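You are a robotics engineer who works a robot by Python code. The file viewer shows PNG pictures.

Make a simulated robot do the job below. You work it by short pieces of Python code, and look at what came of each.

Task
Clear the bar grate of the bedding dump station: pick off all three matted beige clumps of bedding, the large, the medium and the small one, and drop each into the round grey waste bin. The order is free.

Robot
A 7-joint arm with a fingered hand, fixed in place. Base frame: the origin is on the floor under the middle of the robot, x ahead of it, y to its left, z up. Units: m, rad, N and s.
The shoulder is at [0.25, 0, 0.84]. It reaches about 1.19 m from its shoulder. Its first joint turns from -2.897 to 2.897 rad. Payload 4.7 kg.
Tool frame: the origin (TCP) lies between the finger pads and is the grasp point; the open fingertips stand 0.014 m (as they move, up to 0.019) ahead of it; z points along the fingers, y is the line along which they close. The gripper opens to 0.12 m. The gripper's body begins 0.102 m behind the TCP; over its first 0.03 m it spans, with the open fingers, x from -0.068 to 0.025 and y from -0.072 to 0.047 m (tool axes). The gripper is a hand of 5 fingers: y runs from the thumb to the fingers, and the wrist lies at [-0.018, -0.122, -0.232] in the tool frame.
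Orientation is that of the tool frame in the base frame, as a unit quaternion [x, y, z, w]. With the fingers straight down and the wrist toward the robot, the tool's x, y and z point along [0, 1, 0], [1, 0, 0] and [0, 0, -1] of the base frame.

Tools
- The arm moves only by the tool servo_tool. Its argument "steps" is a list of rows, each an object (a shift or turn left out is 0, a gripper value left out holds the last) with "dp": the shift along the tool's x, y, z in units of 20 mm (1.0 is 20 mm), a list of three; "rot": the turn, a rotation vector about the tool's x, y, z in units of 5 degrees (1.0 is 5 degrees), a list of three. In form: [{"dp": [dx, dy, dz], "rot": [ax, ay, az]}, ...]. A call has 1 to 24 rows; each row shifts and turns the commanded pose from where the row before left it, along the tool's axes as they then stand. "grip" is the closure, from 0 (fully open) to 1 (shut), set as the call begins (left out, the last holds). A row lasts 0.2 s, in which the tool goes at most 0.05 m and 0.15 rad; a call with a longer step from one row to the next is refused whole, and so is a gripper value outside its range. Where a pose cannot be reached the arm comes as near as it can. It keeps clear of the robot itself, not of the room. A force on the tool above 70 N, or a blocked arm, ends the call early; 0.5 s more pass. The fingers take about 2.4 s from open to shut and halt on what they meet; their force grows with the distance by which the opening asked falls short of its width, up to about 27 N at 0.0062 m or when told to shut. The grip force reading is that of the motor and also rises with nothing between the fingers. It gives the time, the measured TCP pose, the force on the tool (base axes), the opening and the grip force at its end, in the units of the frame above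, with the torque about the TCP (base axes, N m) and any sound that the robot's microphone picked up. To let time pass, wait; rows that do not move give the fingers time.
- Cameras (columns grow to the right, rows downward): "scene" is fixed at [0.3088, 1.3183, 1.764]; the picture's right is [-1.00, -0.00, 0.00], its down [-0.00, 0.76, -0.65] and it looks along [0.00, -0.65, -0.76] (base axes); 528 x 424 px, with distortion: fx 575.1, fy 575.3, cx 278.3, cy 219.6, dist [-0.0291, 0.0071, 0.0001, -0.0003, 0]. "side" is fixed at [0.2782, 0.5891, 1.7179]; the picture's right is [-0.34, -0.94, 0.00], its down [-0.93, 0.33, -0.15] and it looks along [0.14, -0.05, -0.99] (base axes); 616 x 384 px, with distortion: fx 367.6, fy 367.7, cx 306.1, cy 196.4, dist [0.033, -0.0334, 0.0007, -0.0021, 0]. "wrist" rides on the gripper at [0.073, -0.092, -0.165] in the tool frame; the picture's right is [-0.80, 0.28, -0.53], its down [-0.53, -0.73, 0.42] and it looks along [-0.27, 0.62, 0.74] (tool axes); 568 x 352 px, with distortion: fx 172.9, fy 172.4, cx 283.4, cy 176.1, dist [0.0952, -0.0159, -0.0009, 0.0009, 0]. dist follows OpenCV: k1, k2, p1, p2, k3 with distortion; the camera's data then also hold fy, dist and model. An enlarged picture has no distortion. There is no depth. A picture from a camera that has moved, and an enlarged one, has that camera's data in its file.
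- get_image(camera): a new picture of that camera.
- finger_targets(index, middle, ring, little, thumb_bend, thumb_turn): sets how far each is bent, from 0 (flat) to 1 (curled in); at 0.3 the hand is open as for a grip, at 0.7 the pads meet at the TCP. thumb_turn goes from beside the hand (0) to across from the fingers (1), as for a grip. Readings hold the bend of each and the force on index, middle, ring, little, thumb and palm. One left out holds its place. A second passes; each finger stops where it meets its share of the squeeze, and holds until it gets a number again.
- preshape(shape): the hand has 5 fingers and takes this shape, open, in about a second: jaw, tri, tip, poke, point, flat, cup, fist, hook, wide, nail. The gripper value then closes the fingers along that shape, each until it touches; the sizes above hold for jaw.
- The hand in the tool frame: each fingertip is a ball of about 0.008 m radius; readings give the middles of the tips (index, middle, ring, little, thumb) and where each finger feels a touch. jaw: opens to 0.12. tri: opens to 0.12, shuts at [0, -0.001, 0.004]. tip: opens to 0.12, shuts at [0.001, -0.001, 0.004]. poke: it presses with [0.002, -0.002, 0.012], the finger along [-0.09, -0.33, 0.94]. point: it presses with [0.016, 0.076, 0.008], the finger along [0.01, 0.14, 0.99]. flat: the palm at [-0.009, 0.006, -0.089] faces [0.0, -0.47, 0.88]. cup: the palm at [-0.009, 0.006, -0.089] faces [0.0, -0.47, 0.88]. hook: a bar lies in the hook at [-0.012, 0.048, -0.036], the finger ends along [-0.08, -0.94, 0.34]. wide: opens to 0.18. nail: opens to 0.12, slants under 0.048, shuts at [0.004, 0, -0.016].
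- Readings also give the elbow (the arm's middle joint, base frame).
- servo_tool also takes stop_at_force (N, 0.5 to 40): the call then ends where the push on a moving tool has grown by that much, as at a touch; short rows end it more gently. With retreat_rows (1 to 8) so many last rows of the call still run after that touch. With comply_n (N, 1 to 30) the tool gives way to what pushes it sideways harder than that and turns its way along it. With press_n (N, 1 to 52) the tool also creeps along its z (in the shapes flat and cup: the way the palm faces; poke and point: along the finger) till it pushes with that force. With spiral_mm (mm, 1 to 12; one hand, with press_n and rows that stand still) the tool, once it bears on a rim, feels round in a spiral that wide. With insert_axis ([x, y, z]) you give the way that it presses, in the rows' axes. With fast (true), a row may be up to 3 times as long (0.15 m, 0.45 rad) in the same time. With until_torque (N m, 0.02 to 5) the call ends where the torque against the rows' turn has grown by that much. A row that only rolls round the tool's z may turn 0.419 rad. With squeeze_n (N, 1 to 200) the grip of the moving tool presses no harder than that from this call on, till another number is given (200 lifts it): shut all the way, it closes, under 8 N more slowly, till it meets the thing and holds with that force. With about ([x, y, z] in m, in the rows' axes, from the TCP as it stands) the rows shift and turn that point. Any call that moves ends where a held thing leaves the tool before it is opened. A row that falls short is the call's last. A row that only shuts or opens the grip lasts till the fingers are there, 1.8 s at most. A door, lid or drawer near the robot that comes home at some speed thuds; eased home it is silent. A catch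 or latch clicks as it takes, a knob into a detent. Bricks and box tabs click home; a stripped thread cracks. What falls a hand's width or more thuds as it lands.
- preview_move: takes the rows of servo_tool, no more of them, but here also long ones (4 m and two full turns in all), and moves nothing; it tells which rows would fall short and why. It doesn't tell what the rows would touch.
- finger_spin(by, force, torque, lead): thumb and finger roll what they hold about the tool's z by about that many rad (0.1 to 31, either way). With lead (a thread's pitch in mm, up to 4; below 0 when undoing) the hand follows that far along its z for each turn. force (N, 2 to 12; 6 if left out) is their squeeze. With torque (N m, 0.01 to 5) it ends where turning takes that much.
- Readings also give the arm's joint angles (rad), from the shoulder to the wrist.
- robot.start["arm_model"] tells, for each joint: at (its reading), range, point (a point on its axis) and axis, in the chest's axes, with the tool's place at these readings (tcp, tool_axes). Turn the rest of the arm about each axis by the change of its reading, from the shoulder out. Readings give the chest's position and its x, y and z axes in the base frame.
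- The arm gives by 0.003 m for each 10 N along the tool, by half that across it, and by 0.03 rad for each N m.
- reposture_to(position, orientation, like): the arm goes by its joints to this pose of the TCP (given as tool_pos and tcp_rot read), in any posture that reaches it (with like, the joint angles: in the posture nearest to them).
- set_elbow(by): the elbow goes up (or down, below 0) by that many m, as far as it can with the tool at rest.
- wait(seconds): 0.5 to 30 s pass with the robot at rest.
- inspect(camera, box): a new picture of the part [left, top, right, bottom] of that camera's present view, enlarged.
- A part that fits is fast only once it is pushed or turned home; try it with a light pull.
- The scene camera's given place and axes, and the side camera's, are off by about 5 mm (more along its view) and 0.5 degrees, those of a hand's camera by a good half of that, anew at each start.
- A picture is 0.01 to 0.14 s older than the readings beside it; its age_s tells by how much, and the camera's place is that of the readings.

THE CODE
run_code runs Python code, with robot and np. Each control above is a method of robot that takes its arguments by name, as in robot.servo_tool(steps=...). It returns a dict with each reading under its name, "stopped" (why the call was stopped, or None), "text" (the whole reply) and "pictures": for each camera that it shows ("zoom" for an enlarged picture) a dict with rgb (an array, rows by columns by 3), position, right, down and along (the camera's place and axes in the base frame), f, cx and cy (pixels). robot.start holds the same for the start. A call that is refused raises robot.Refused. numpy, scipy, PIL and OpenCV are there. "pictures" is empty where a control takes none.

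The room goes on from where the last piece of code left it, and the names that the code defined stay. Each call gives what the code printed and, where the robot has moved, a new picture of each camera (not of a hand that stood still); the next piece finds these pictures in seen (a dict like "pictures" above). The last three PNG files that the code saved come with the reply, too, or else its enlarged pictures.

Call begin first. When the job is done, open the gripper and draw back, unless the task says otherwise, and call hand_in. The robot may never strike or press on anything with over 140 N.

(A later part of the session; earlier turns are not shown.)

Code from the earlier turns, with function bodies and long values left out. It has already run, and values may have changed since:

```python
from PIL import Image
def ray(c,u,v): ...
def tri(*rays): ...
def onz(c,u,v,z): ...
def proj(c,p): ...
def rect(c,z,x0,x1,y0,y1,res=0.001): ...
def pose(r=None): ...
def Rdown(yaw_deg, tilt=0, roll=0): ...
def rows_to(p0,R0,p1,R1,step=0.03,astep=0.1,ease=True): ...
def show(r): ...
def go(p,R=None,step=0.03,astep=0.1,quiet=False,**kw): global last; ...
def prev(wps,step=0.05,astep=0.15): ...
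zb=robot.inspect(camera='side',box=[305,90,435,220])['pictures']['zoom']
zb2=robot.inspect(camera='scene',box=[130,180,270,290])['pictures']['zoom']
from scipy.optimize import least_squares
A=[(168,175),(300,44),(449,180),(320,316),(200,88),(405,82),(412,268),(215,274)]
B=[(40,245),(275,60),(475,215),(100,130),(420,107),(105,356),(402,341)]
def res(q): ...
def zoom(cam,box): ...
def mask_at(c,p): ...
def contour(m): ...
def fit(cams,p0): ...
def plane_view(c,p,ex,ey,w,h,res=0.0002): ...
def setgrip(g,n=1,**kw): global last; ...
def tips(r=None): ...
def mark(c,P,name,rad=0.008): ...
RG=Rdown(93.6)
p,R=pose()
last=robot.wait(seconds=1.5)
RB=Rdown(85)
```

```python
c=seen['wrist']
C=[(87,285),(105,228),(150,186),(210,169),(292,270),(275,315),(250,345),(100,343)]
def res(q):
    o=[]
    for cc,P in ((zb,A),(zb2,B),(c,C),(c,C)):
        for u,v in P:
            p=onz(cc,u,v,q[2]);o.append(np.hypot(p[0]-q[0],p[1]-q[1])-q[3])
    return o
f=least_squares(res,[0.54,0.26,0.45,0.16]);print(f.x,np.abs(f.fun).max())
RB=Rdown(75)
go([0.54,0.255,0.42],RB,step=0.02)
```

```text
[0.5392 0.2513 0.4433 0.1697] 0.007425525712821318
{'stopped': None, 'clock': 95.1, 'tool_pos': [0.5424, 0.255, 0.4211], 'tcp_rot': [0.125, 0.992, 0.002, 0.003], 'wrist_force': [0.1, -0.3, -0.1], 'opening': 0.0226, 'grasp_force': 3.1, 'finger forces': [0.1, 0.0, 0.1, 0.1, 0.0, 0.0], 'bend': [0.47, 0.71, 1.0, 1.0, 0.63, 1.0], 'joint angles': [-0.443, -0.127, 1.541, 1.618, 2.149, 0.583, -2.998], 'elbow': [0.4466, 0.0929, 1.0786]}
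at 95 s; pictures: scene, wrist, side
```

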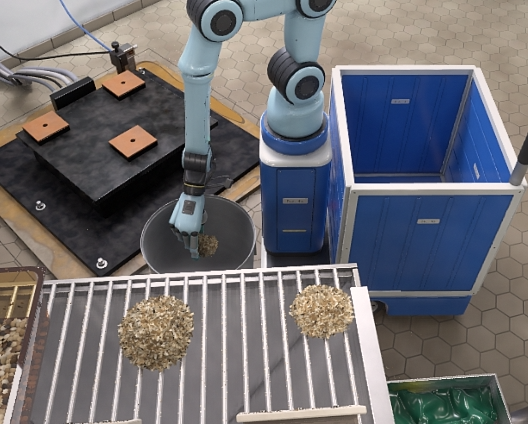

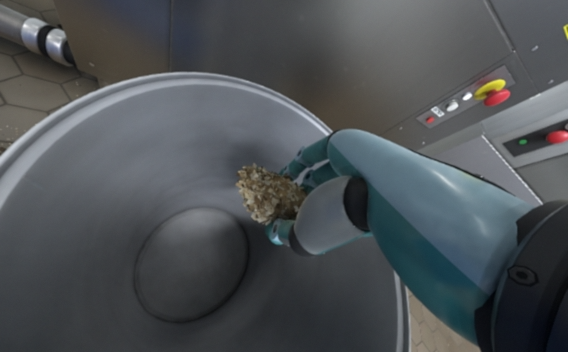

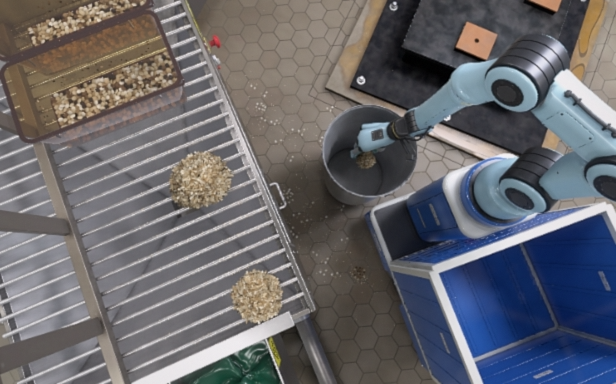

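```python
setgrip(0,n=14);last=robot.wait(seconds=1);print(last['text'])
Wa=zoom('wrist',[110,180,300,340])
```

```text
clock: 100.1
tool_pos: [0.5424, 0.255, 0.4213]
tcp_rot: [0.125, 0.992, 0.0, 0.005]
wrist_force: [0.2, 0.2, 0.5]
mean force: [0.01, 0.12, -0.09]
ft_torque: [0.01, -0.02, 0.01]
opening: 0.1184
grasp_force: 0.1
shape: tri
bend: [0.31, 0.3, 0.95, 0.96, 0.3, 0.97]
finger forces: [0.1, 0.0, 0.1, 0.0, 0.0, 0.0]
fingertips: [[0.0112, 0.0682, 0.0044], [-0.0103, 0.0685, 0.0055], [-0.03, -0.0083, -0.0665], [-0.0428, -0.0097, -0.0727], [0.0005, -0.0691, 0.0035]]
joint angles: [-0.443, -0.129, 1.541, 1.618, 2.149, 0.583, -2.998]
elbow: [0.4466, 0.0929, 1.0786]
chest position: [0.2488, 0.0004, 0.84]
chest axes: [[1.0, 0.0, -0.0001], [0.0, 1.0, -0.0001], [0.0001, 0.0001, 1.0]]
at 100 s; pictures: scene, wrist, side, 105_zoom.png
```

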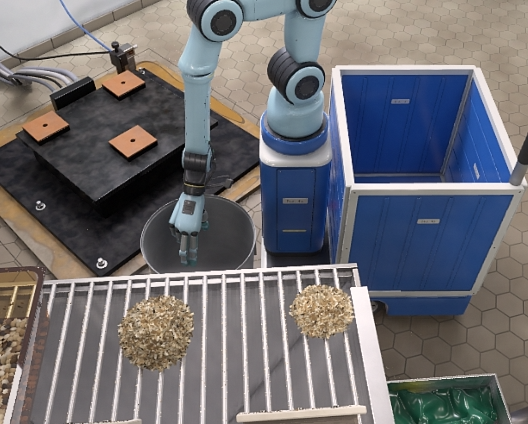

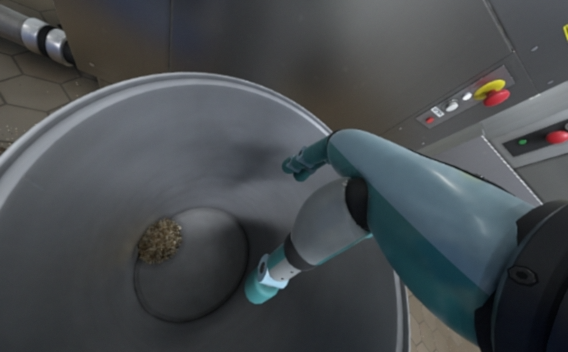

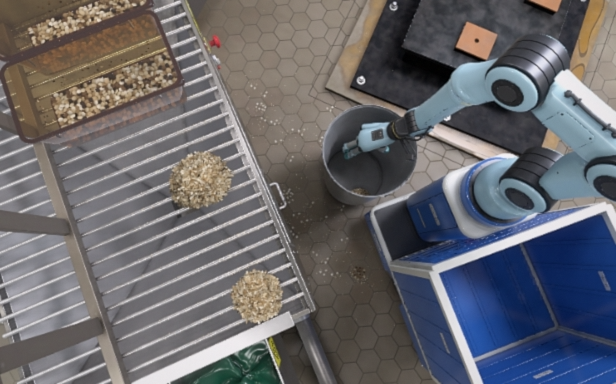

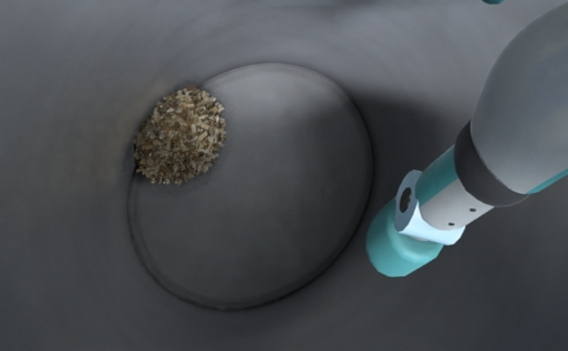

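```python
go([0.543,0.255,0.66],Rdown(85),step=0.025,quiet=True)
go([0.53,0.35,0.93],Rdown(90),step=0.03,quiet=True)
last=robot.preshape(shape='wide');setgrip(0,n=3)
go([0.524,0.774,0.95],RG,step=0.03,quiet=True)
go([0.524,0.774,0.87],RG,step=0.015)
print(tips())
Wa=zoom('wrist',[170,110,370,340])
Sa=zoom('scene',[100,280,215,395])
Image.fromarray(rect(Wa,0.81,0.42,0.64,0.66,0.90,0.0003)).save('c.png')
Image.fromarray(Wa['rgb']).save('a.png');Image.fromarray(Sa['rgb']).save('b.png')
```

```text
{'stopped': None, 'clock': 113.3, 'tool_pos': [0.5232, 0.775, 0.8716], 'tcp_rot': [-0.033, 0.999, 0.001, 0.001], 'wrist_force': [-0.7, -0.2, 0.5], 'opening': 0.1793, 'grasp_force': 0.0, 'finger forces': [0.0, 0.1, 0.1, 0.0, 0.1, 0.0], 'bend': [0.14, 0.16, 0.12, 0.0, 0.0, 1.0], 'joint angles': [-1.141, 0.487, 0.188, 1.264, 0.48, 0.672, -0.796], 'elbow': [0.3744, 0.2731, 1.2177]}
[[0.509  0.871  0.8909]
 [0.5292 0.8733 0.8894]
 [0.5495 0.8761 0.8948]
 [0.5701 0.8714 0.9164]
 [0.5298 0.675  0.8907]]
at 113 s; pictures: scene, wrist, side, c.png, a.png, b.png
```

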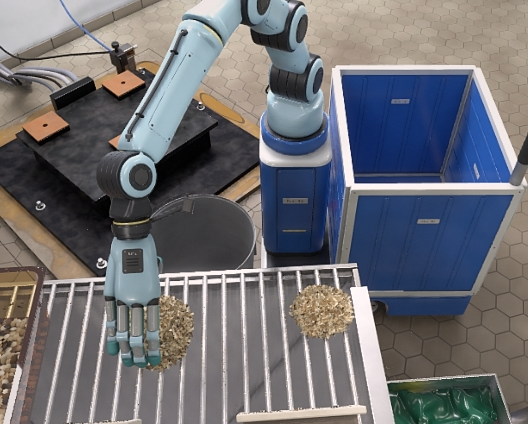

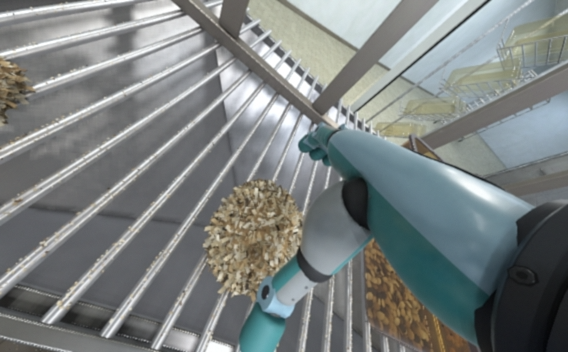

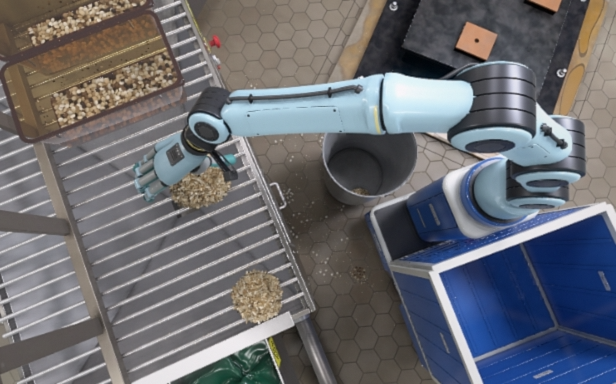

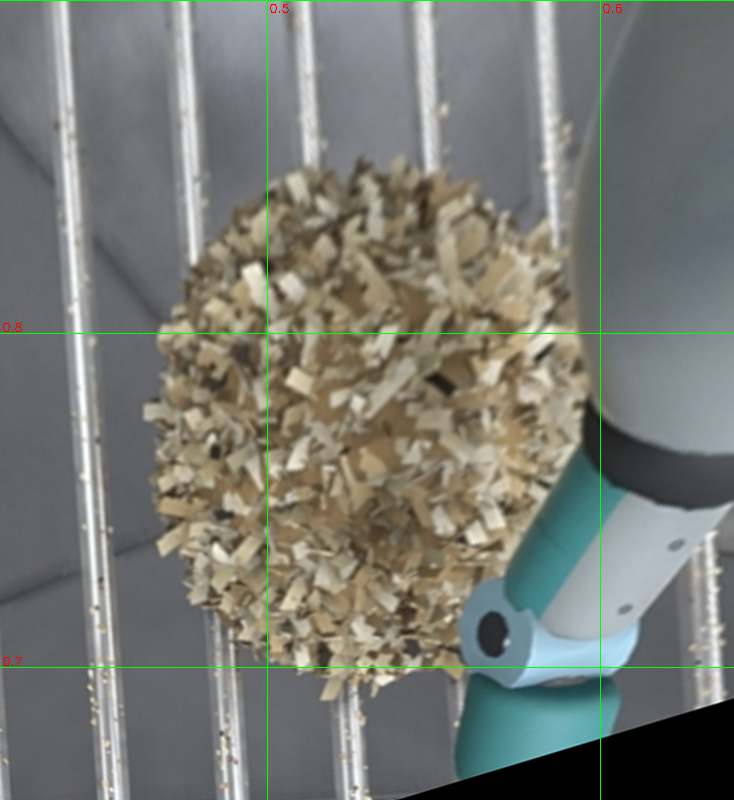

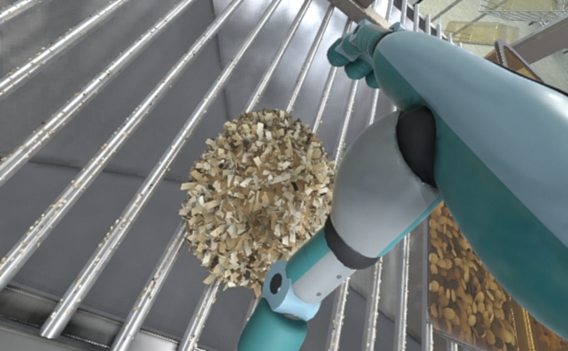

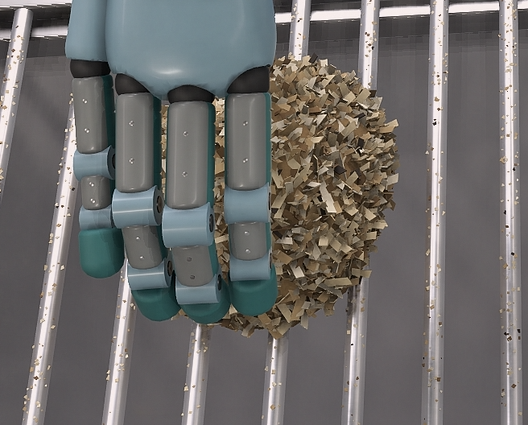

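```python
go([0.526,0.774,0.812],RG,step=0.005,stop_at_force=3)
r=setgrip(0.18,n=4);show(r);print(tips(),r.get('touch'))
Wa=zoom('wrist',[170,110,370,340])
Sa=zoom('scene',[100,280,215,395])
```

```text
{'stopped': None, 'clock': 116.5, 'tool_pos': [0.5271, 0.7733, 0.8102], 'tcp_rot': [-0.033, 0.999, -0.003, 0.001], 'wrist_force': [-0.7, 0.4, 0.7], 'opening': 0.1793, 'grasp_force': 0.1, 'finger forces': [0.1, 0.0, 0.1, 0.0, 0.0, 0.0], 'bend': [0.14, 0.16, 0.12, 0.0, 0.0, 1.0], 'joint angles': [-1.136, 0.506, 0.244, 1.293, 0.543, 0.59, -0.878], 'elbow': [0.3813, 0.2843, 1.2037]}
{'stopped': None, 'clock': 118.4, 'tool_pos': [0.5272, 0.7733, 0.8103], 'tcp_rot': [-0.033, 0.999, -0.003, 0.001], 'wrist_force': [-0.6, -0.5, 0.2], 'opening': 0.1472, 'grasp_force': 0.1, 'finger forces': [0.0, 0.1, 0.1, 0.0, 0.0, 0.0], 'bend': [0.24, 0.24, 0.23, 0.16, 0.0, 1.0], 'joint angles': [-1.136, 0.506, 0.244, 1.293, 0.541, 0.59, -0.878], 'elbow': [0.3813, 0.2843, 1.2037]}
[[0.5154 0.8546 0.815 ]
 [0.5345 0.8571 0.814 ]
 [0.5538 0.8582 0.8173]
 [0.5733 0.8573 0.8417]
 [0.5332 0.6906 0.8169]] None
at 118 s; pictures: scene, wrist, side, 118_zoom.png, 119_zoom.png
```

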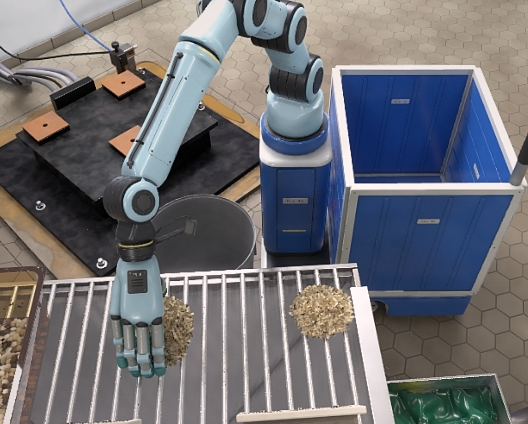

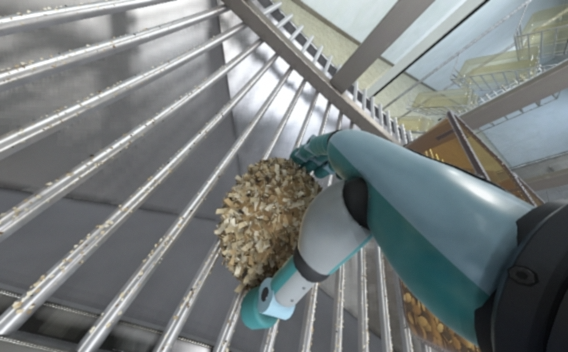

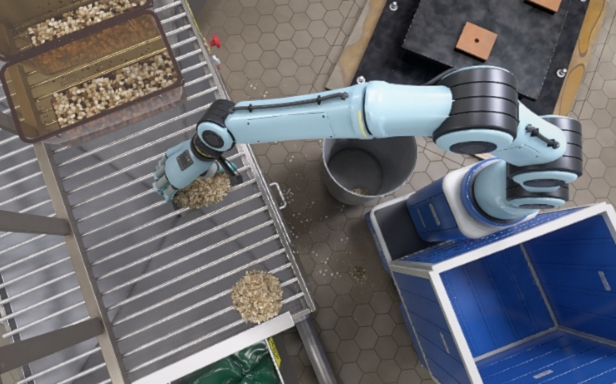

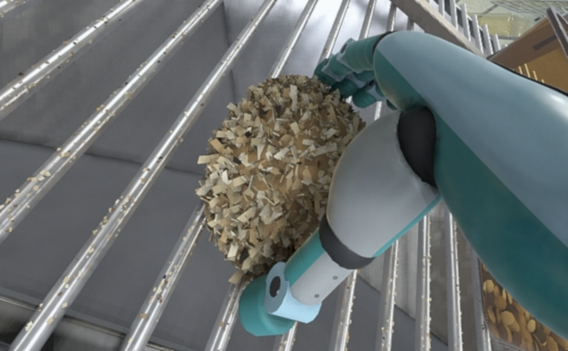

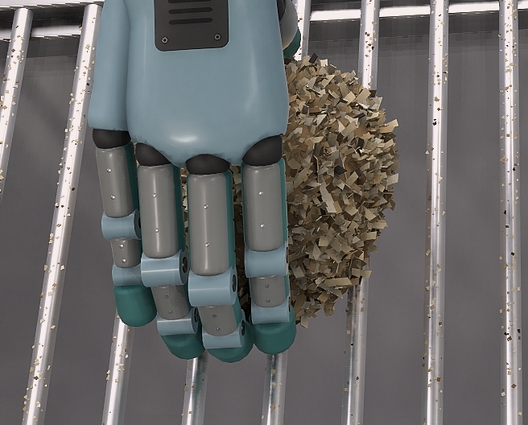

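```python
go([0.527,0.774,0.8185],RG,step=0.005,quiet=True)
r=setgrip(1,n=24,squeeze_n=8);print(r['text']);print(tips())
Wa=zoom('wrist',[170,110,370,340])
Sa=zoom('scene',[100,280,215,395])
```

```text
clock: 125.3
tool_pos: [0.5271, 0.7742, 0.8187]
tcp_rot: [-0.029, 1.0, 0.0, 0.0]
wrist_force: [0.5, 0.6, -0.5]
mean force: [0.06, 0.09, 0.25]
ft_torque: [-0.01, -0.02, 0.0]
opening: 0.0536
grasp_force: 8.6
shape: wide
bend: [0.7, 0.71, 0.71, 0.3, 0.27, 0.97]
finger forces: [0.0, 0.0, 0.0, 0.0, 0.0, 0.1]
fingertips: [[0.0071, 0.003, 0.0042], [-0.0134, 0.0047, 0.0052], [-0.0331, 0.0036, 0.0006], [-0.0509, 0.0679, -0.0228], [0.0003, -0.0692, 0.0016]]
joint angles: [-1.138, 0.497, 0.241, 1.295, 0.539, 0.588, -0.866]
elbow: [0.3858, 0.2818, 1.2063]
joints allow a turn about the tool's z of: [0.349, -1.571]
chest position: [0.2488, 0.0005, 0.84]
chest axes: [[1.0, 0.0, -0.0001], [0.0, 1.0, -0.0002], [0.0001, 0.0002, 1.0]]
[[0.5198 0.7768 0.8145]
 [0.5402 0.7797 0.8135]
 [0.5599 0.7797 0.8181]
 [0.574  0.8449 0.8415]
 [0.5308 0.7051 0.8171]]
at 126 s; pictures: scene, wrist, side, 123_zoom.png, 124_zoom.png
```

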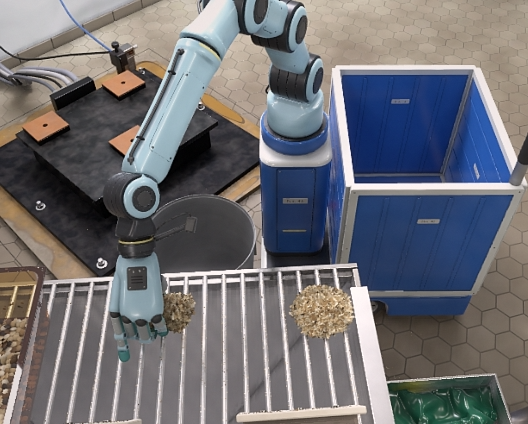

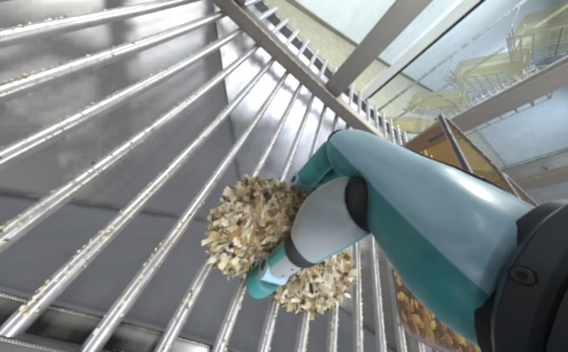

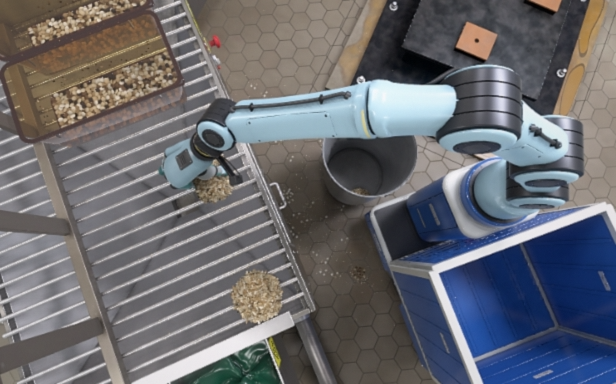

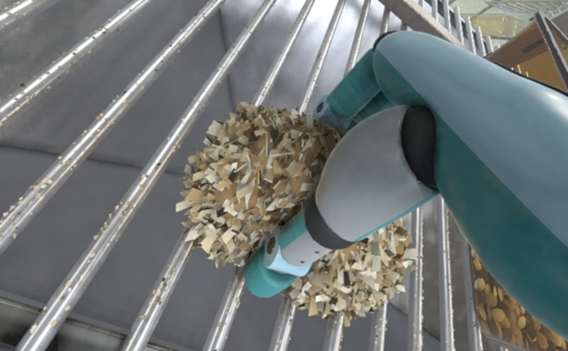

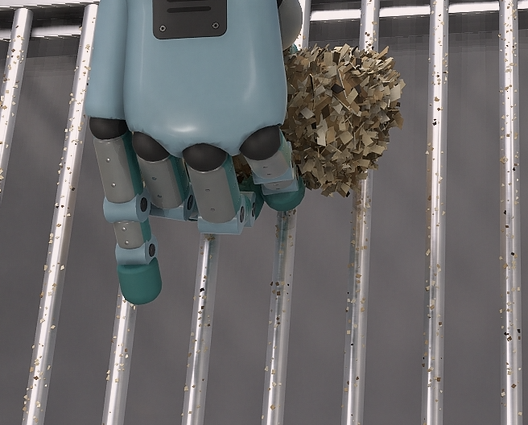

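```python
p,R=pose()
go(p+[0,0,0.05],RG,step=0.006)
last=robot.wait(seconds=1.5);print(last['text'])
Wa=zoom('wrist',[170,110,370,340])
Sa=zoom('scene',[100,265,215,380])
```

```text
{'stopped': None, 'clock': 128.6, 'tool_pos': [0.5264, 0.7727, 0.8688], 'tcp_rot': [-0.033, 0.999, 0.002, 0.0], 'wrist_force': [1.5, 0.0, 0.3], 'opening': 0.0486, 'grasp_force': 8.7, 'finger forces': [0.0, 0.1, 0.1, 0.0, 0.0, 0.0], 'bend': [0.71, 0.72, 0.71, 0.39, 0.33, 0.98], 'joint angles': [-1.136, 0.483, 0.199, 1.258, 0.485, 0.672, -0.803], 'elbow': [0.3728, 0.2704, 1.2196]}
clock: 130.1
tool_pos: [0.5264, 0.7727, 0.8687]
tcp_rot: [-0.033, 0.999, 0.002, 0.0]
wrist_force: [-0.3, -0.7, -0.4]
mean force: [0.13, -0.3, -0.33]
ft_torque: [-0.01, 0.02, 0.0]
opening: 0.0486
grasp_force: 7.9
shape: wide
bend: [0.71, 0.72, 0.71, 0.39, 0.33, 0.98]
finger forces: [0.0, 0.0, 0.0, 0.0, 0.1, 0.0]
fingertips: [[0.0065, -0.0011, 0.0044], [-0.013, -0.0011, 0.0038], [-0.0329, 0.0018, -0.0002], [-0.0506, 0.0556, -0.0166], [0.0001, -0.0583, 0.0049]]
joint angles: [-1.136, 0.483, 0.199, 1.258, 0.485, 0.672, -0.803]
elbow: [0.3728, 0.2704, 1.2196]
chest position: [0.2488, 0.0005, 0.84]
chest axes: [[1.0, 0.0, -0.0001], [0.0, 1.0, -0.0002], [0.0001, 0.0002, 1.0]]
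at 130 s; pictures: scene, wrist, side, 128_zoom.png, 129_zoom.png
```

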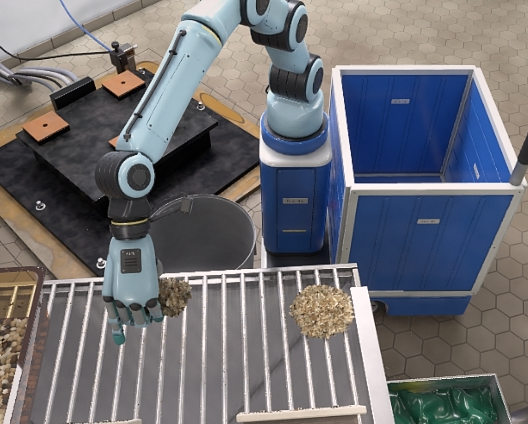

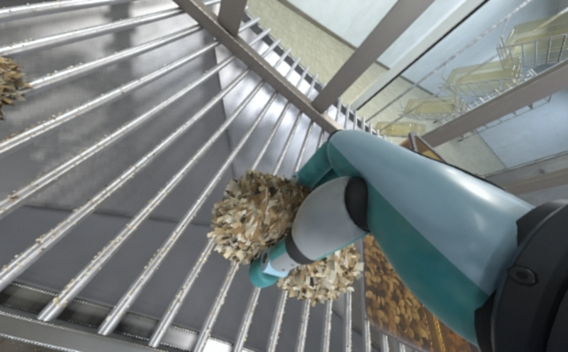

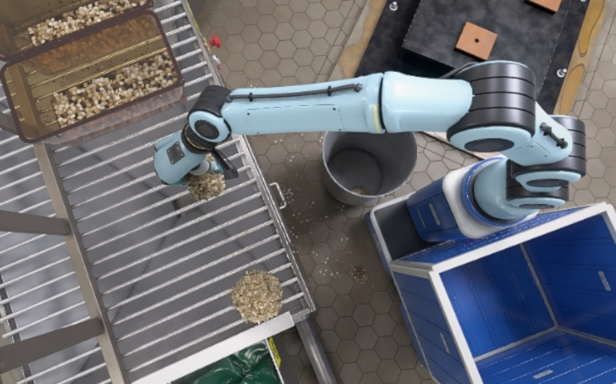

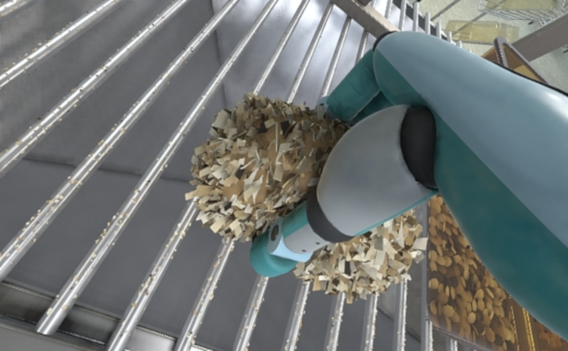

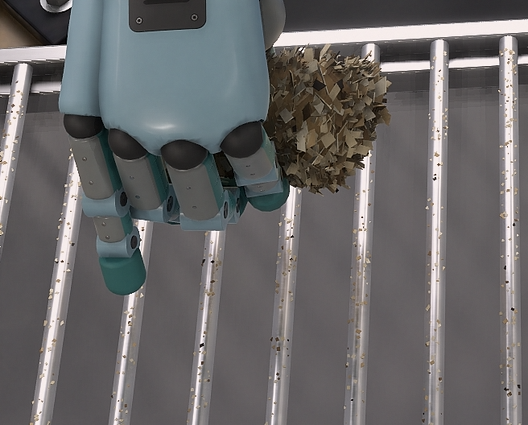

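```python
go([0.526,0.773,0.92],RG,step=0.015,quiet=True)
r=go([0.54,0.34,0.90],Rdown(85),step=0.025)
assert r['stopped'] is None
r=go([0.543,0.272,0.66],Rdown(82),step=0.02)
assert r['stopped'] is None
r=go([0.543,0.272,0.43],Rdown(72),step=0.02)
```

```text
{'stopped': None, 'clock': 136.3, 'tool_pos': [0.5415, 0.3388, 0.899], 'tcp_rot': [0.044, 0.999, 0.003, 0.0], 'wrist_force': [-0.2, -0.5, -0.2], 'opening': 0.0488, 'grasp_force': 7.5, 'finger forces': [0.1, 0.0, 0.0, 0.0, 0.1, 0.1], 'bend': [0.71, 0.72, 0.71, 0.39, 0.33, 0.98], 'joint angles': [-0.623, -0.302, 0.318, 2.093, 0.764, 0.728, -1.367], 'elbow': [0.2284, -0.0162, 1.3172]}
{'stopped': None, 'clock': 139.8, 'tool_pos': [0.5432, 0.2732, 0.6599], 'tcp_rot': [0.066, 0.998, 0.001, 0.001], 'wrist_force': [0.7, -1.3, 0.6], 'opening': 0.0488, 'grasp_force': 7.9, 'finger forces': [0.1, 0.0, 0.1, 0.0, 0.1, 0.1], 'bend': [0.71, 0.72, 0.71, 0.39, 0.33, 0.98], 'joint angles': [-0.466, -0.316, 0.876, 2.096, 1.431, 0.525, -2.272], 'elbow': [0.3274, 0.0395, 1.2574]}
{'stopped': None, 'clock': 143.1, 'tool_pos': [0.5428, 0.2695, 0.4305], 'tcp_rot': [0.157, 0.988, -0.003, -0.002], 'wrist_force': [-0.3, 0.2, -0.5], 'opening': 0.0488, 'grasp_force': 7.7, 'finger forces': [0.0, 0.1, 0.0, 0.0, 0.0, 0.1], 'bend': [0.71, 0.72, 0.71, 0.39, 0.33, 0.98], 'joint angles': [-0.503, -0.168, 1.546, 1.618, 2.22, 0.541, -2.941], 'elbow': [0.43, 0.0977, 1.0842]}
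at 143 s; pictures: scene, wrist, side
```

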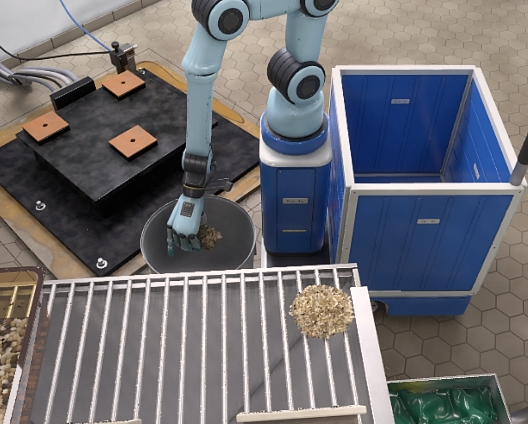

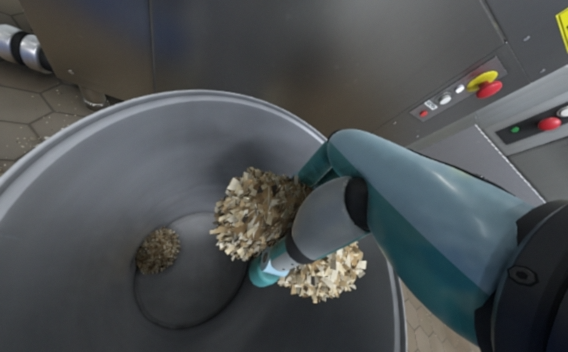

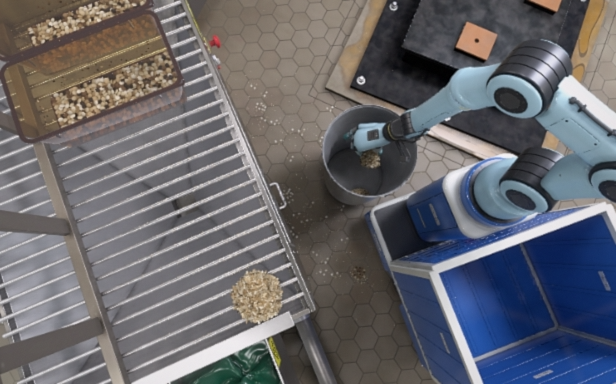

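```python
r=setgrip(0.05,n=16);print(r['text'][-300:]);last=robot.wait(seconds=1);show(last)
Wa=zoom('wrist',[110,180,300,340])
```

```text
0.0001, -0.0946, -0.0159]]
joint angles: [-0.501, -0.169, 1.546, 1.618, 2.22, 0.541, -2.941]
elbow: [0.4286, 0.1007, 1.0846]
joints allow a turn about the tool's z of: [0.175, -2.269]
chest position: [0.2488, 0.0004, 0.84]
chest axes: [[1.0, 0.0, -0.0001], [0.0, 1.0, -0.0001], [0.0001, 0.0001, 1.0]]
{'stopped': None, 'clock': 148.4, 'tool_pos': [0.5428, 0.2691, 0.4307], 'tcp_rot': [0.157, 0.988, -0.003, -0.002], 'wrist_force': [0.4, 0.4, -0.1], 'opening': 0.1716, 'grasp_force': 0.1, 'finger forces': [0.0, 0.1, 0.0, 0.0, 0.0, 0.1], 'bend': [0.17, 0.18, 0.15, 0.06, 0.0, 1.0], 'joint angles': [-0.501, -0.169, 1.546, 1.618, 2.22, 0.541, -2.941], 'elbow': [0.4286, 0.1007, 1.0846]}
at 149 s; pictures: scene, wrist, side, 138_zoom.png
```

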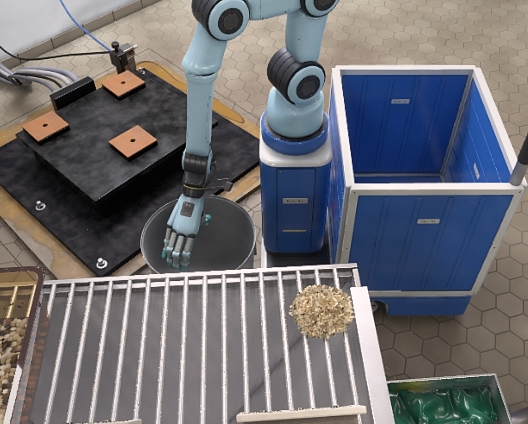

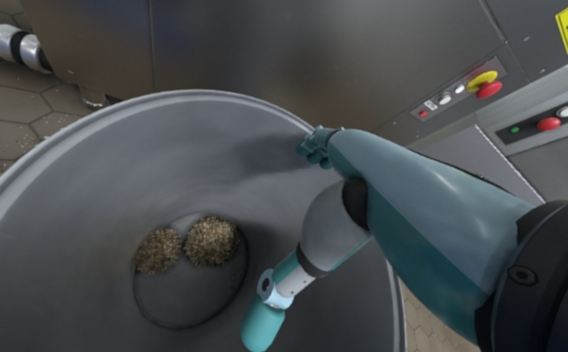

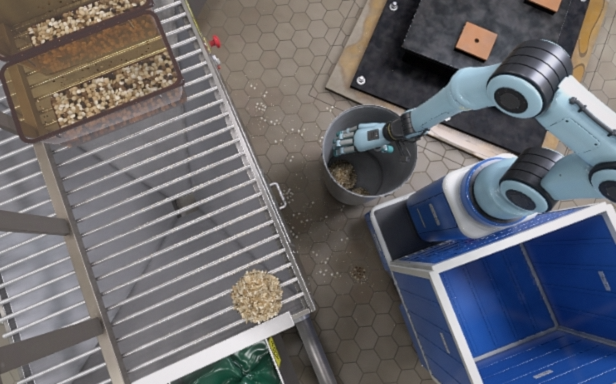

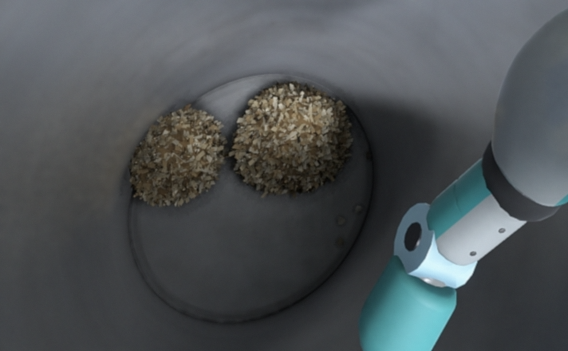

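```python
go([0.543,0.272,0.66],Rdown(82),step=0.025,quiet=True)
go([0.52,0.36,0.93],Rdown(90),step=0.03,quiet=True)
setgrip(0.18,n=3)
go([0.214,0.728,0.95],RG,step=0.03,quiet=True)
go([0.214,0.728,0.865],RG,step=0.015)
print(tips())
Wa=zoom('wrist',[170,110,370,340])
Sa=zoom('scene',[265,255,380,370])
Image.fromarray(rect(Wa,0.807,0.11,0.33,0.61,0.85,0.0003)).save('c.png')
Image.fromarray(Wa['rgb']).save('a.png');Image.fromarray(Sa['rgb']).save('b.png')
```

```text
{'stopped': None, 'clock': 165.0, 'tool_pos': [0.2151, 0.7276, 0.8648], 'tcp_rot': [-0.037, 0.999, -0.002, -0.003], 'wrist_force': [0.1, 0.0, 0.9], 'opening': 0.1474, 'grasp_force': 0.0, 'finger forces': [0.1, 0.0, 0.0, 0.1, 0.0, 0.0], 'bend': [0.25, 0.24, 0.22, 0.16, 0.0, 1.0], 'joint angles': [-1.583, 0.26, 0.208, 1.618, 0.103, 0.417, -0.14], 'elbow': [0.2481, 0.2121, 1.2753]}
[[0.2021 0.8079 0.8695]
 [0.222  0.8118 0.8687]
 [0.241  0.8131 0.8721]
 [0.2601 0.8116 0.896 ]
 [0.2212 0.6448 0.871 ]]
at 165 s; pictures: scene, wrist, side, c.png, a.png, b.png
```

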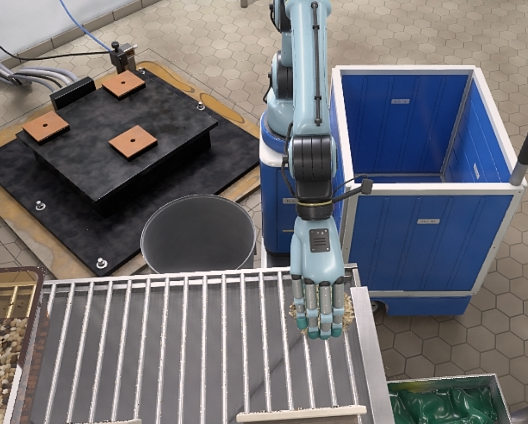

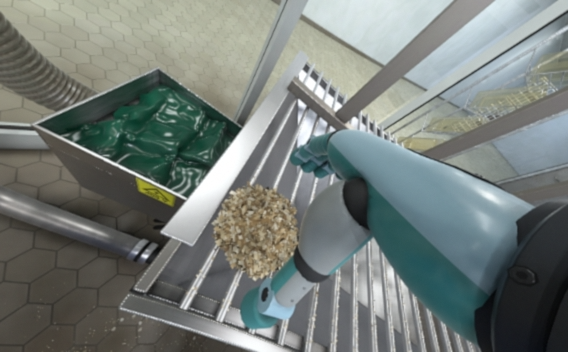

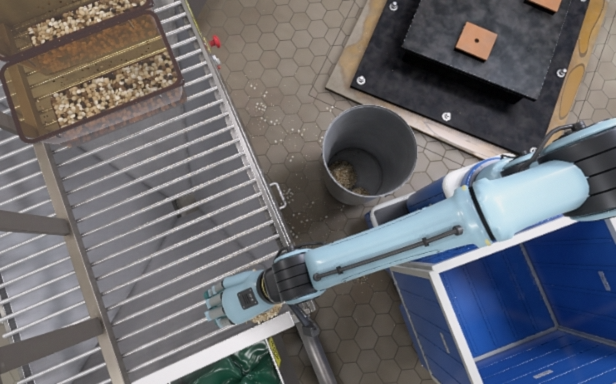

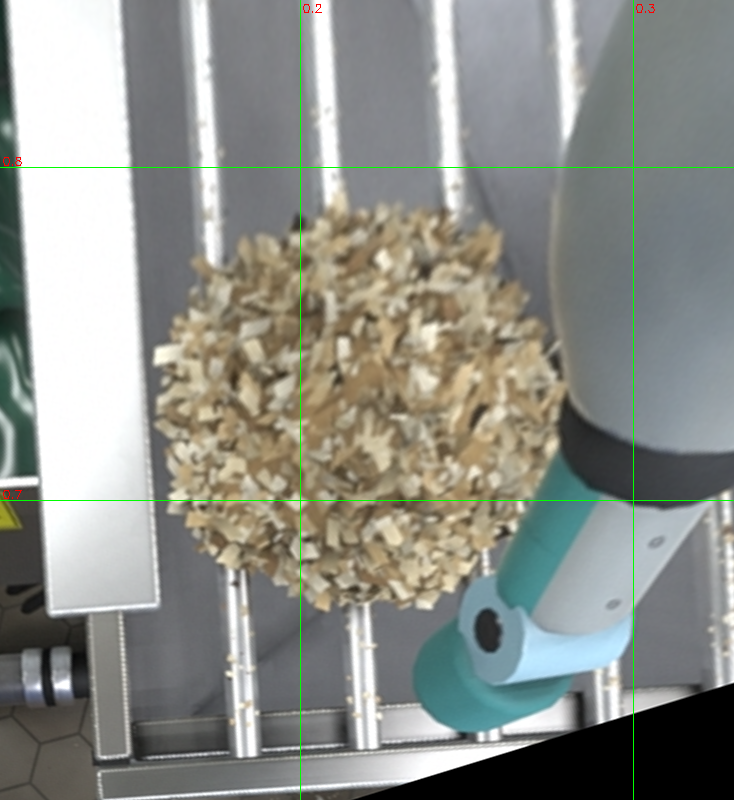

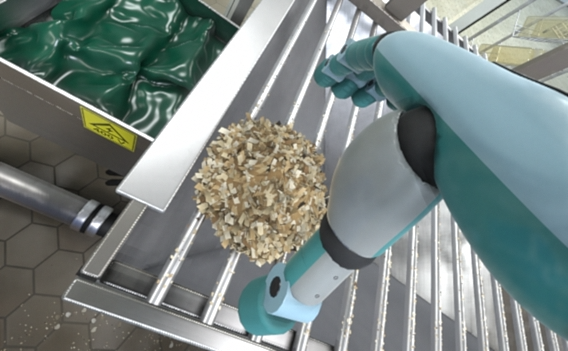

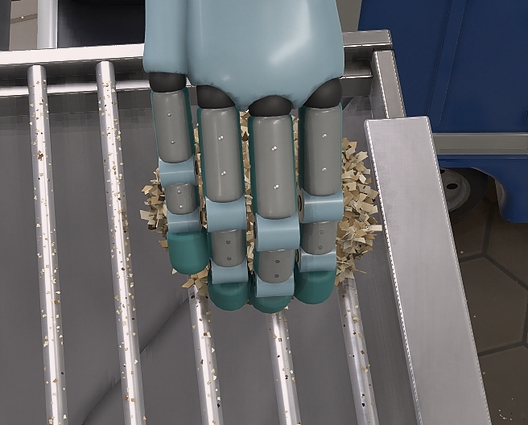

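```python
last=robot.preshape(shape='jaw');setgrip(0,n=6)
r=go([0.214,0.728,0.817],RG,step=0.004,stop_at_force=3);print(tips(),r.get('touch'))
Wa0=zoom('wrist',[170,110,370,340])
if r['stopped'] is None:
    r=setgrip(1,n=24,squeeze_n=8);print(r['text']);print(tips())
    Wa=zoom('wrist',[170,110,370,340])
    Sa=zoom('scene',[265,255,380,370])
```

```text
{'stopped': None, 'clock': 170.6, 'tool_pos': [0.2145, 0.7281, 0.8176], 'tcp_rot': [-0.032, 0.999, 0.002, 0.001], 'wrist_force': [1.7, 0.2, 0.0], 'opening': 0.1154, 'grasp_force': 0.1, 'finger forces': [0.0, 0.0, 0.0, 0.0, 0.0, 0.0], 'bend': [0.3, 0.3, 0.3, 0.3, 0.33, 0.96], 'joint angles': [-1.588, 0.281, 0.253, 1.649, 0.082, 0.312, -0.117], 'elbow': [0.2462, 0.2269, 1.2615]}
[[0.2032 0.7954 0.8132]
 [0.2234 0.7985 0.8126]
 [0.2426 0.7992 0.8174]
 [0.2606 0.7977 0.8398]
 [0.2188 0.6594 0.8152]] None
clock: 176.6
tool_pos: [0.2146, 0.7281, 0.8176]
tcp_rot: [-0.032, 0.999, 0.002, 0.001]
wrist_force: [-0.3, -0.3, 0.0]
mean force: [0.01, 0.01, 0.05]
ft_torque: [-0.02, 0.01, -0.02]
opening: 0.0028
grasp_force: 8.0
shape: jaw
bend: [0.71, 0.72, 0.71, 0.71, 0.6, 1.0]
finger forces: [0.1, 0.1, 0.1, 0.1, 0.0, 0.0]
fingertips: [[0.0081, 0.001, 0.0036], [-0.0132, -0.0002, 0.0039], [-0.0331, 0.0022, 0.0006], [-0.0494, 0.0038, -0.0146], [0.0, -0.0245, 0.0028]]
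joint angles: [-1.588, 0.281, 0.253, 1.649, 0.082, 0.312, -0.117]
elbow: [0.2462, 0.2269, 1.2615]
joints allow a turn about the tool's z of: [0.0, 0.0]
chest position: [0.2488, 0.0005, 0.84]
chest axes: [[1.0, 0.0, -0.0001], [0.0, 1.0, -0.0002], [0.0001, 0.0002, 1.0]]
[[0.2065 0.7286 0.814 ]
 [0.2278 0.7288 0.8137]
 [0.2475 0.7324 0.8171]
 [0.2636 0.735  0.8323]
 [0.2162 0.7037 0.8147]]
at 177 s; pictures: scene, wrist, side, 151_zoom.png, 153_zoom.png, 154_zoom.png
```

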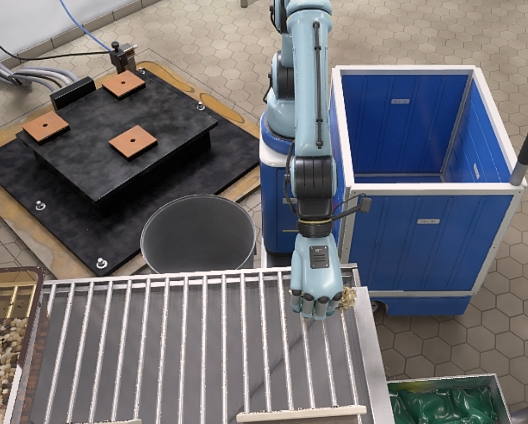

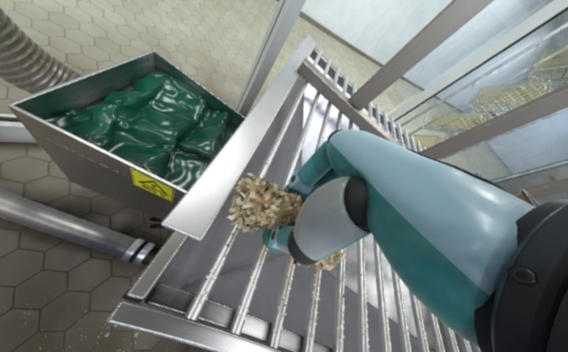

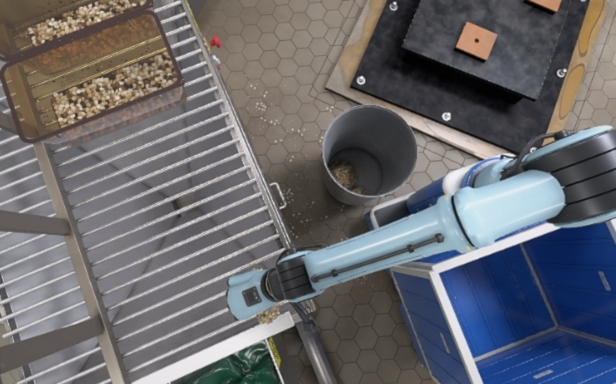

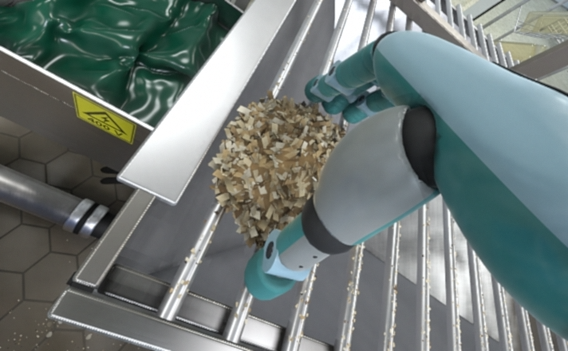

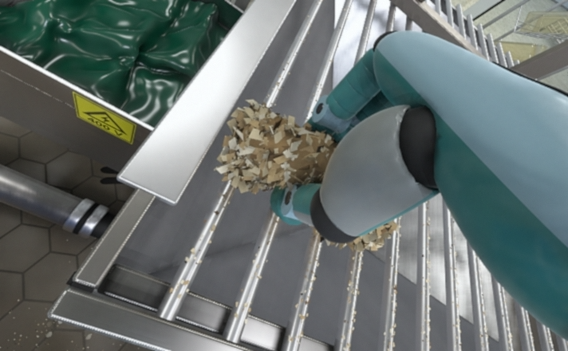

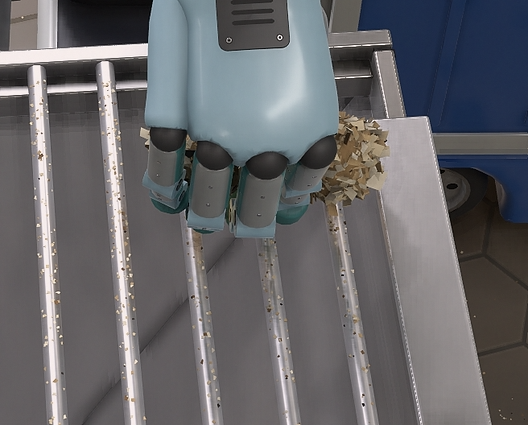

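```python
p,R=pose()
go(p+[0,0,0.05],RG,step=0.006)
last=robot.wait(seconds=1.5);show(last)
Wa=zoom('wrist',[170,110,370,340])
Sa=zoom('scene',[265,235,380,350])
```

```text
{'stopped': None, 'clock': 179.2, 'tool_pos': [0.2151, 0.7297, 0.8675], 'tcp_rot': [-0.032, 0.999, 0.002, 0.001], 'wrist_force': [-0.2, 0.5, -0.1], 'opening': 0.0027, 'grasp_force': 7.6, 'finger forces': [0.0, 0.0, 0.0, 0.0, 0.0, 0.0], 'bend': [0.71, 0.72, 0.71, 0.71, 0.6, 1.0], 'joint angles': [-1.588, 0.253, 0.215, 1.616, 0.063, 0.408, -0.096], 'elbow': [0.2459, 0.2064, 1.2718]}
{'stopped': None, 'clock': 180.7, 'tool_pos': [0.215, 0.7297, 0.8676], 'tcp_rot': [-0.032, 0.999, 0.002, 0.001], 'wrist_force': [0.1, 0.4, 0.0], 'opening': 0.0027, 'grasp_force': 7.5, 'finger forces': [0.0, 0.0, 0.0, 0.0, 0.0, 0.0], 'bend': [0.71, 0.72, 0.71, 0.71, 0.6, 1.0], 'joint angles': [-1.588, 0.253, 0.215, 1.616, 0.063, 0.408, -0.096], 'elbow': [0.2459, 0.2064, 1.2718]}
at 181 s; pictures: scene, wrist, side, 158_zoom.png, 159_zoom.png
```

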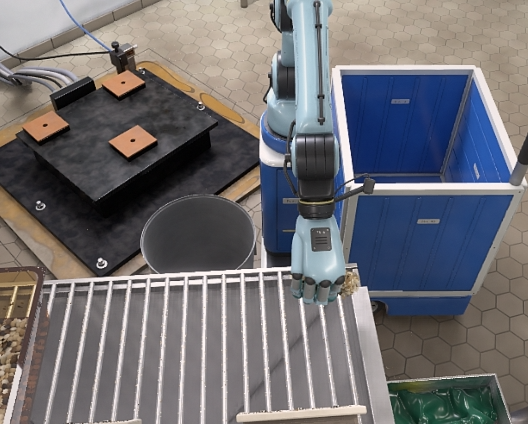

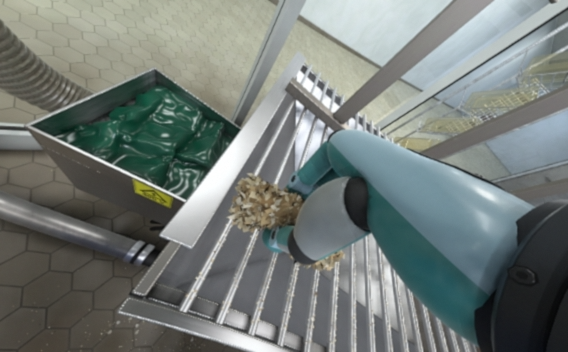

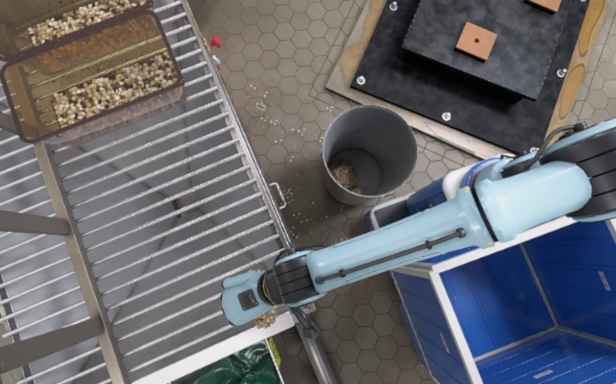

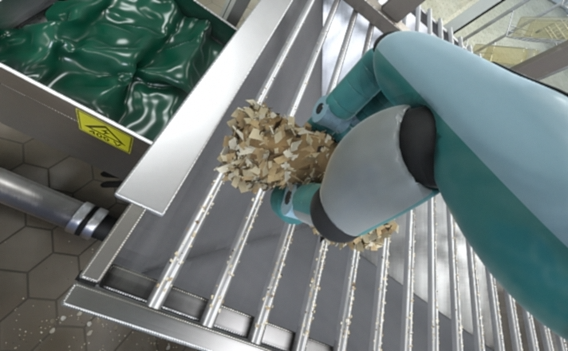

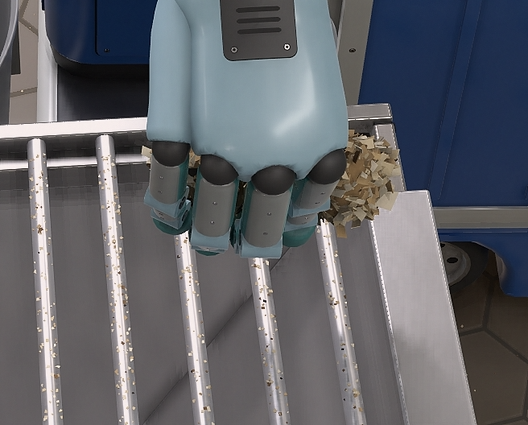

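```python
r=go([0.50,0.70,0.92],RG,step=0.025,quiet=True)
assert r['stopped'] is None
r=go([0.54,0.34,0.90],Rdown(85),step=0.025)
assert r['stopped'] is None
r=go([0.545,0.255,0.66],Rdown(80),step=0.02)
assert r['stopped'] is None
r=go([0.545,0.255,0.43],Rdown(68),step=0.02)
```

```text
{'stopped': None, 'clock': 187.8, 'tool_pos': [0.5419, 0.3402, 0.8994], 'tcp_rot': [0.042, 0.999, 0.0, -0.003], 'wrist_force': [0.0, 0.3, -0.2], 'opening': 0.0027, 'grasp_force': 8.8, 'finger forces': [0.2, 0.0, 0.1, 0.0, 0.0, 0.0], 'bend': [0.71, 0.72, 0.71, 0.71, 0.6, 1.0], 'joint angles': [-0.625, -0.251, 0.232, 2.136, 0.764, 0.726, -1.368], 'elbow': [0.2346, -0.0128, 1.3205]}
{'stopped': None, 'clock': 191.2, 'tool_pos': [0.5448, 0.2548, 0.6603], 'tcp_rot': [0.089, 0.996, 0.0, 0.003], 'wrist_force': [-0.2, 0.5, 0.4], 'opening': 0.0027, 'grasp_force': 8.1, 'finger forces': [0.1, 0.0, 0.1, 0.0, 0.1, 0.0], 'bend': [0.71, 0.72, 0.71, 0.71, 0.6, 1.0], 'joint angles': [-0.428, -0.319, 0.853, 2.138, 1.464, 0.518, -2.309], 'elbow': [0.3288, 0.0341, 1.2607]}
{'stopped': None, 'clock': 194.5, 'tool_pos': [0.5436, 0.2558, 0.4315], 'tcp_rot': [0.189, 0.982, -0.001, -0.001], 'wrist_force': [0.3, 0.0, -1.1], 'opening': 0.0027, 'grasp_force': 8.6, 'finger forces': [0.0, 0.1, 0.1, 0.0, 0.0, 0.1], 'bend': [0.71, 0.72, 0.71, 0.71, 0.6, 1.0], 'joint angles': [-0.469, -0.195, 1.566, 1.641, 2.281, 0.553, -2.972], 'elbow': [0.4272, 0.0929, 1.0865]}
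at 194 s; pictures: scene, wrist, side
```

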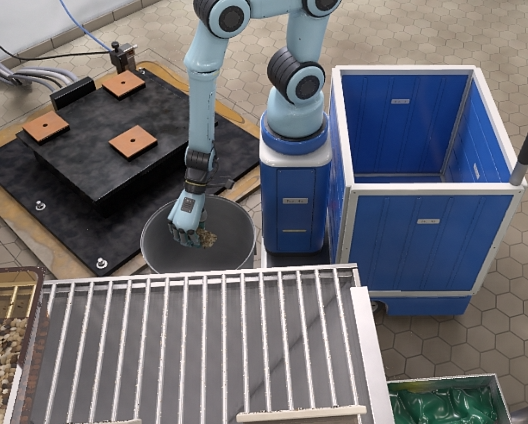

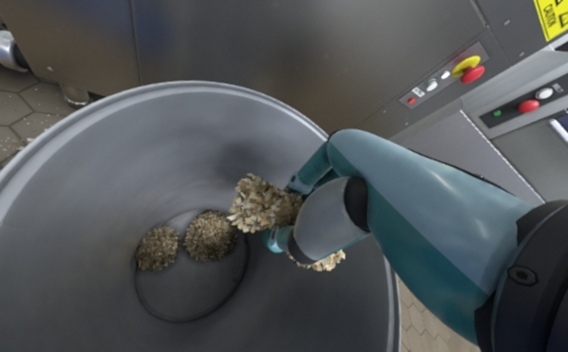

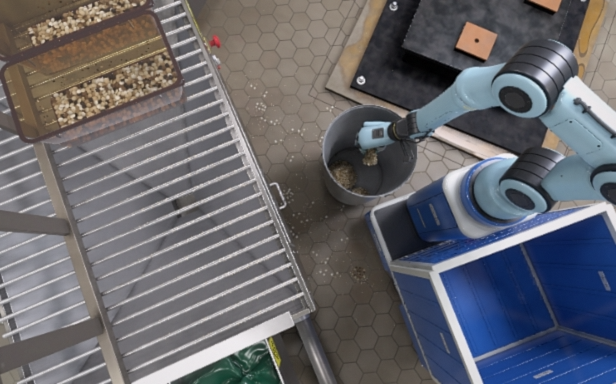

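```python
r=setgrip(0,n=16);last=robot.wait(seconds=1.5);show(last)
Wa=zoom('wrist',[110,180,300,340])
```

```text
{'stopped': None, 'clock': 199.9, 'tool_pos': [0.5437, 0.2559, 0.4317], 'tcp_rot': [0.189, 0.982, 0.0, 0.0], 'wrist_force': [-0.3, -0.9, 0.1], 'opening': 0.1166, 'grasp_force': 0.0, 'finger forces': [0.0, 0.0, 0.0, 0.0, 0.0, 0.0], 'bend': [0.31, 0.3, 0.3, 0.3, 0.14, 0.98], 'joint angles': [-0.471, -0.197, 1.566, 1.642, 2.281, 0.553, -2.974], 'elbow': [0.4272, 0.0929, 1.0865]}
at 200 s; pictures: scene, wrist, side, 168_zoom.png
```

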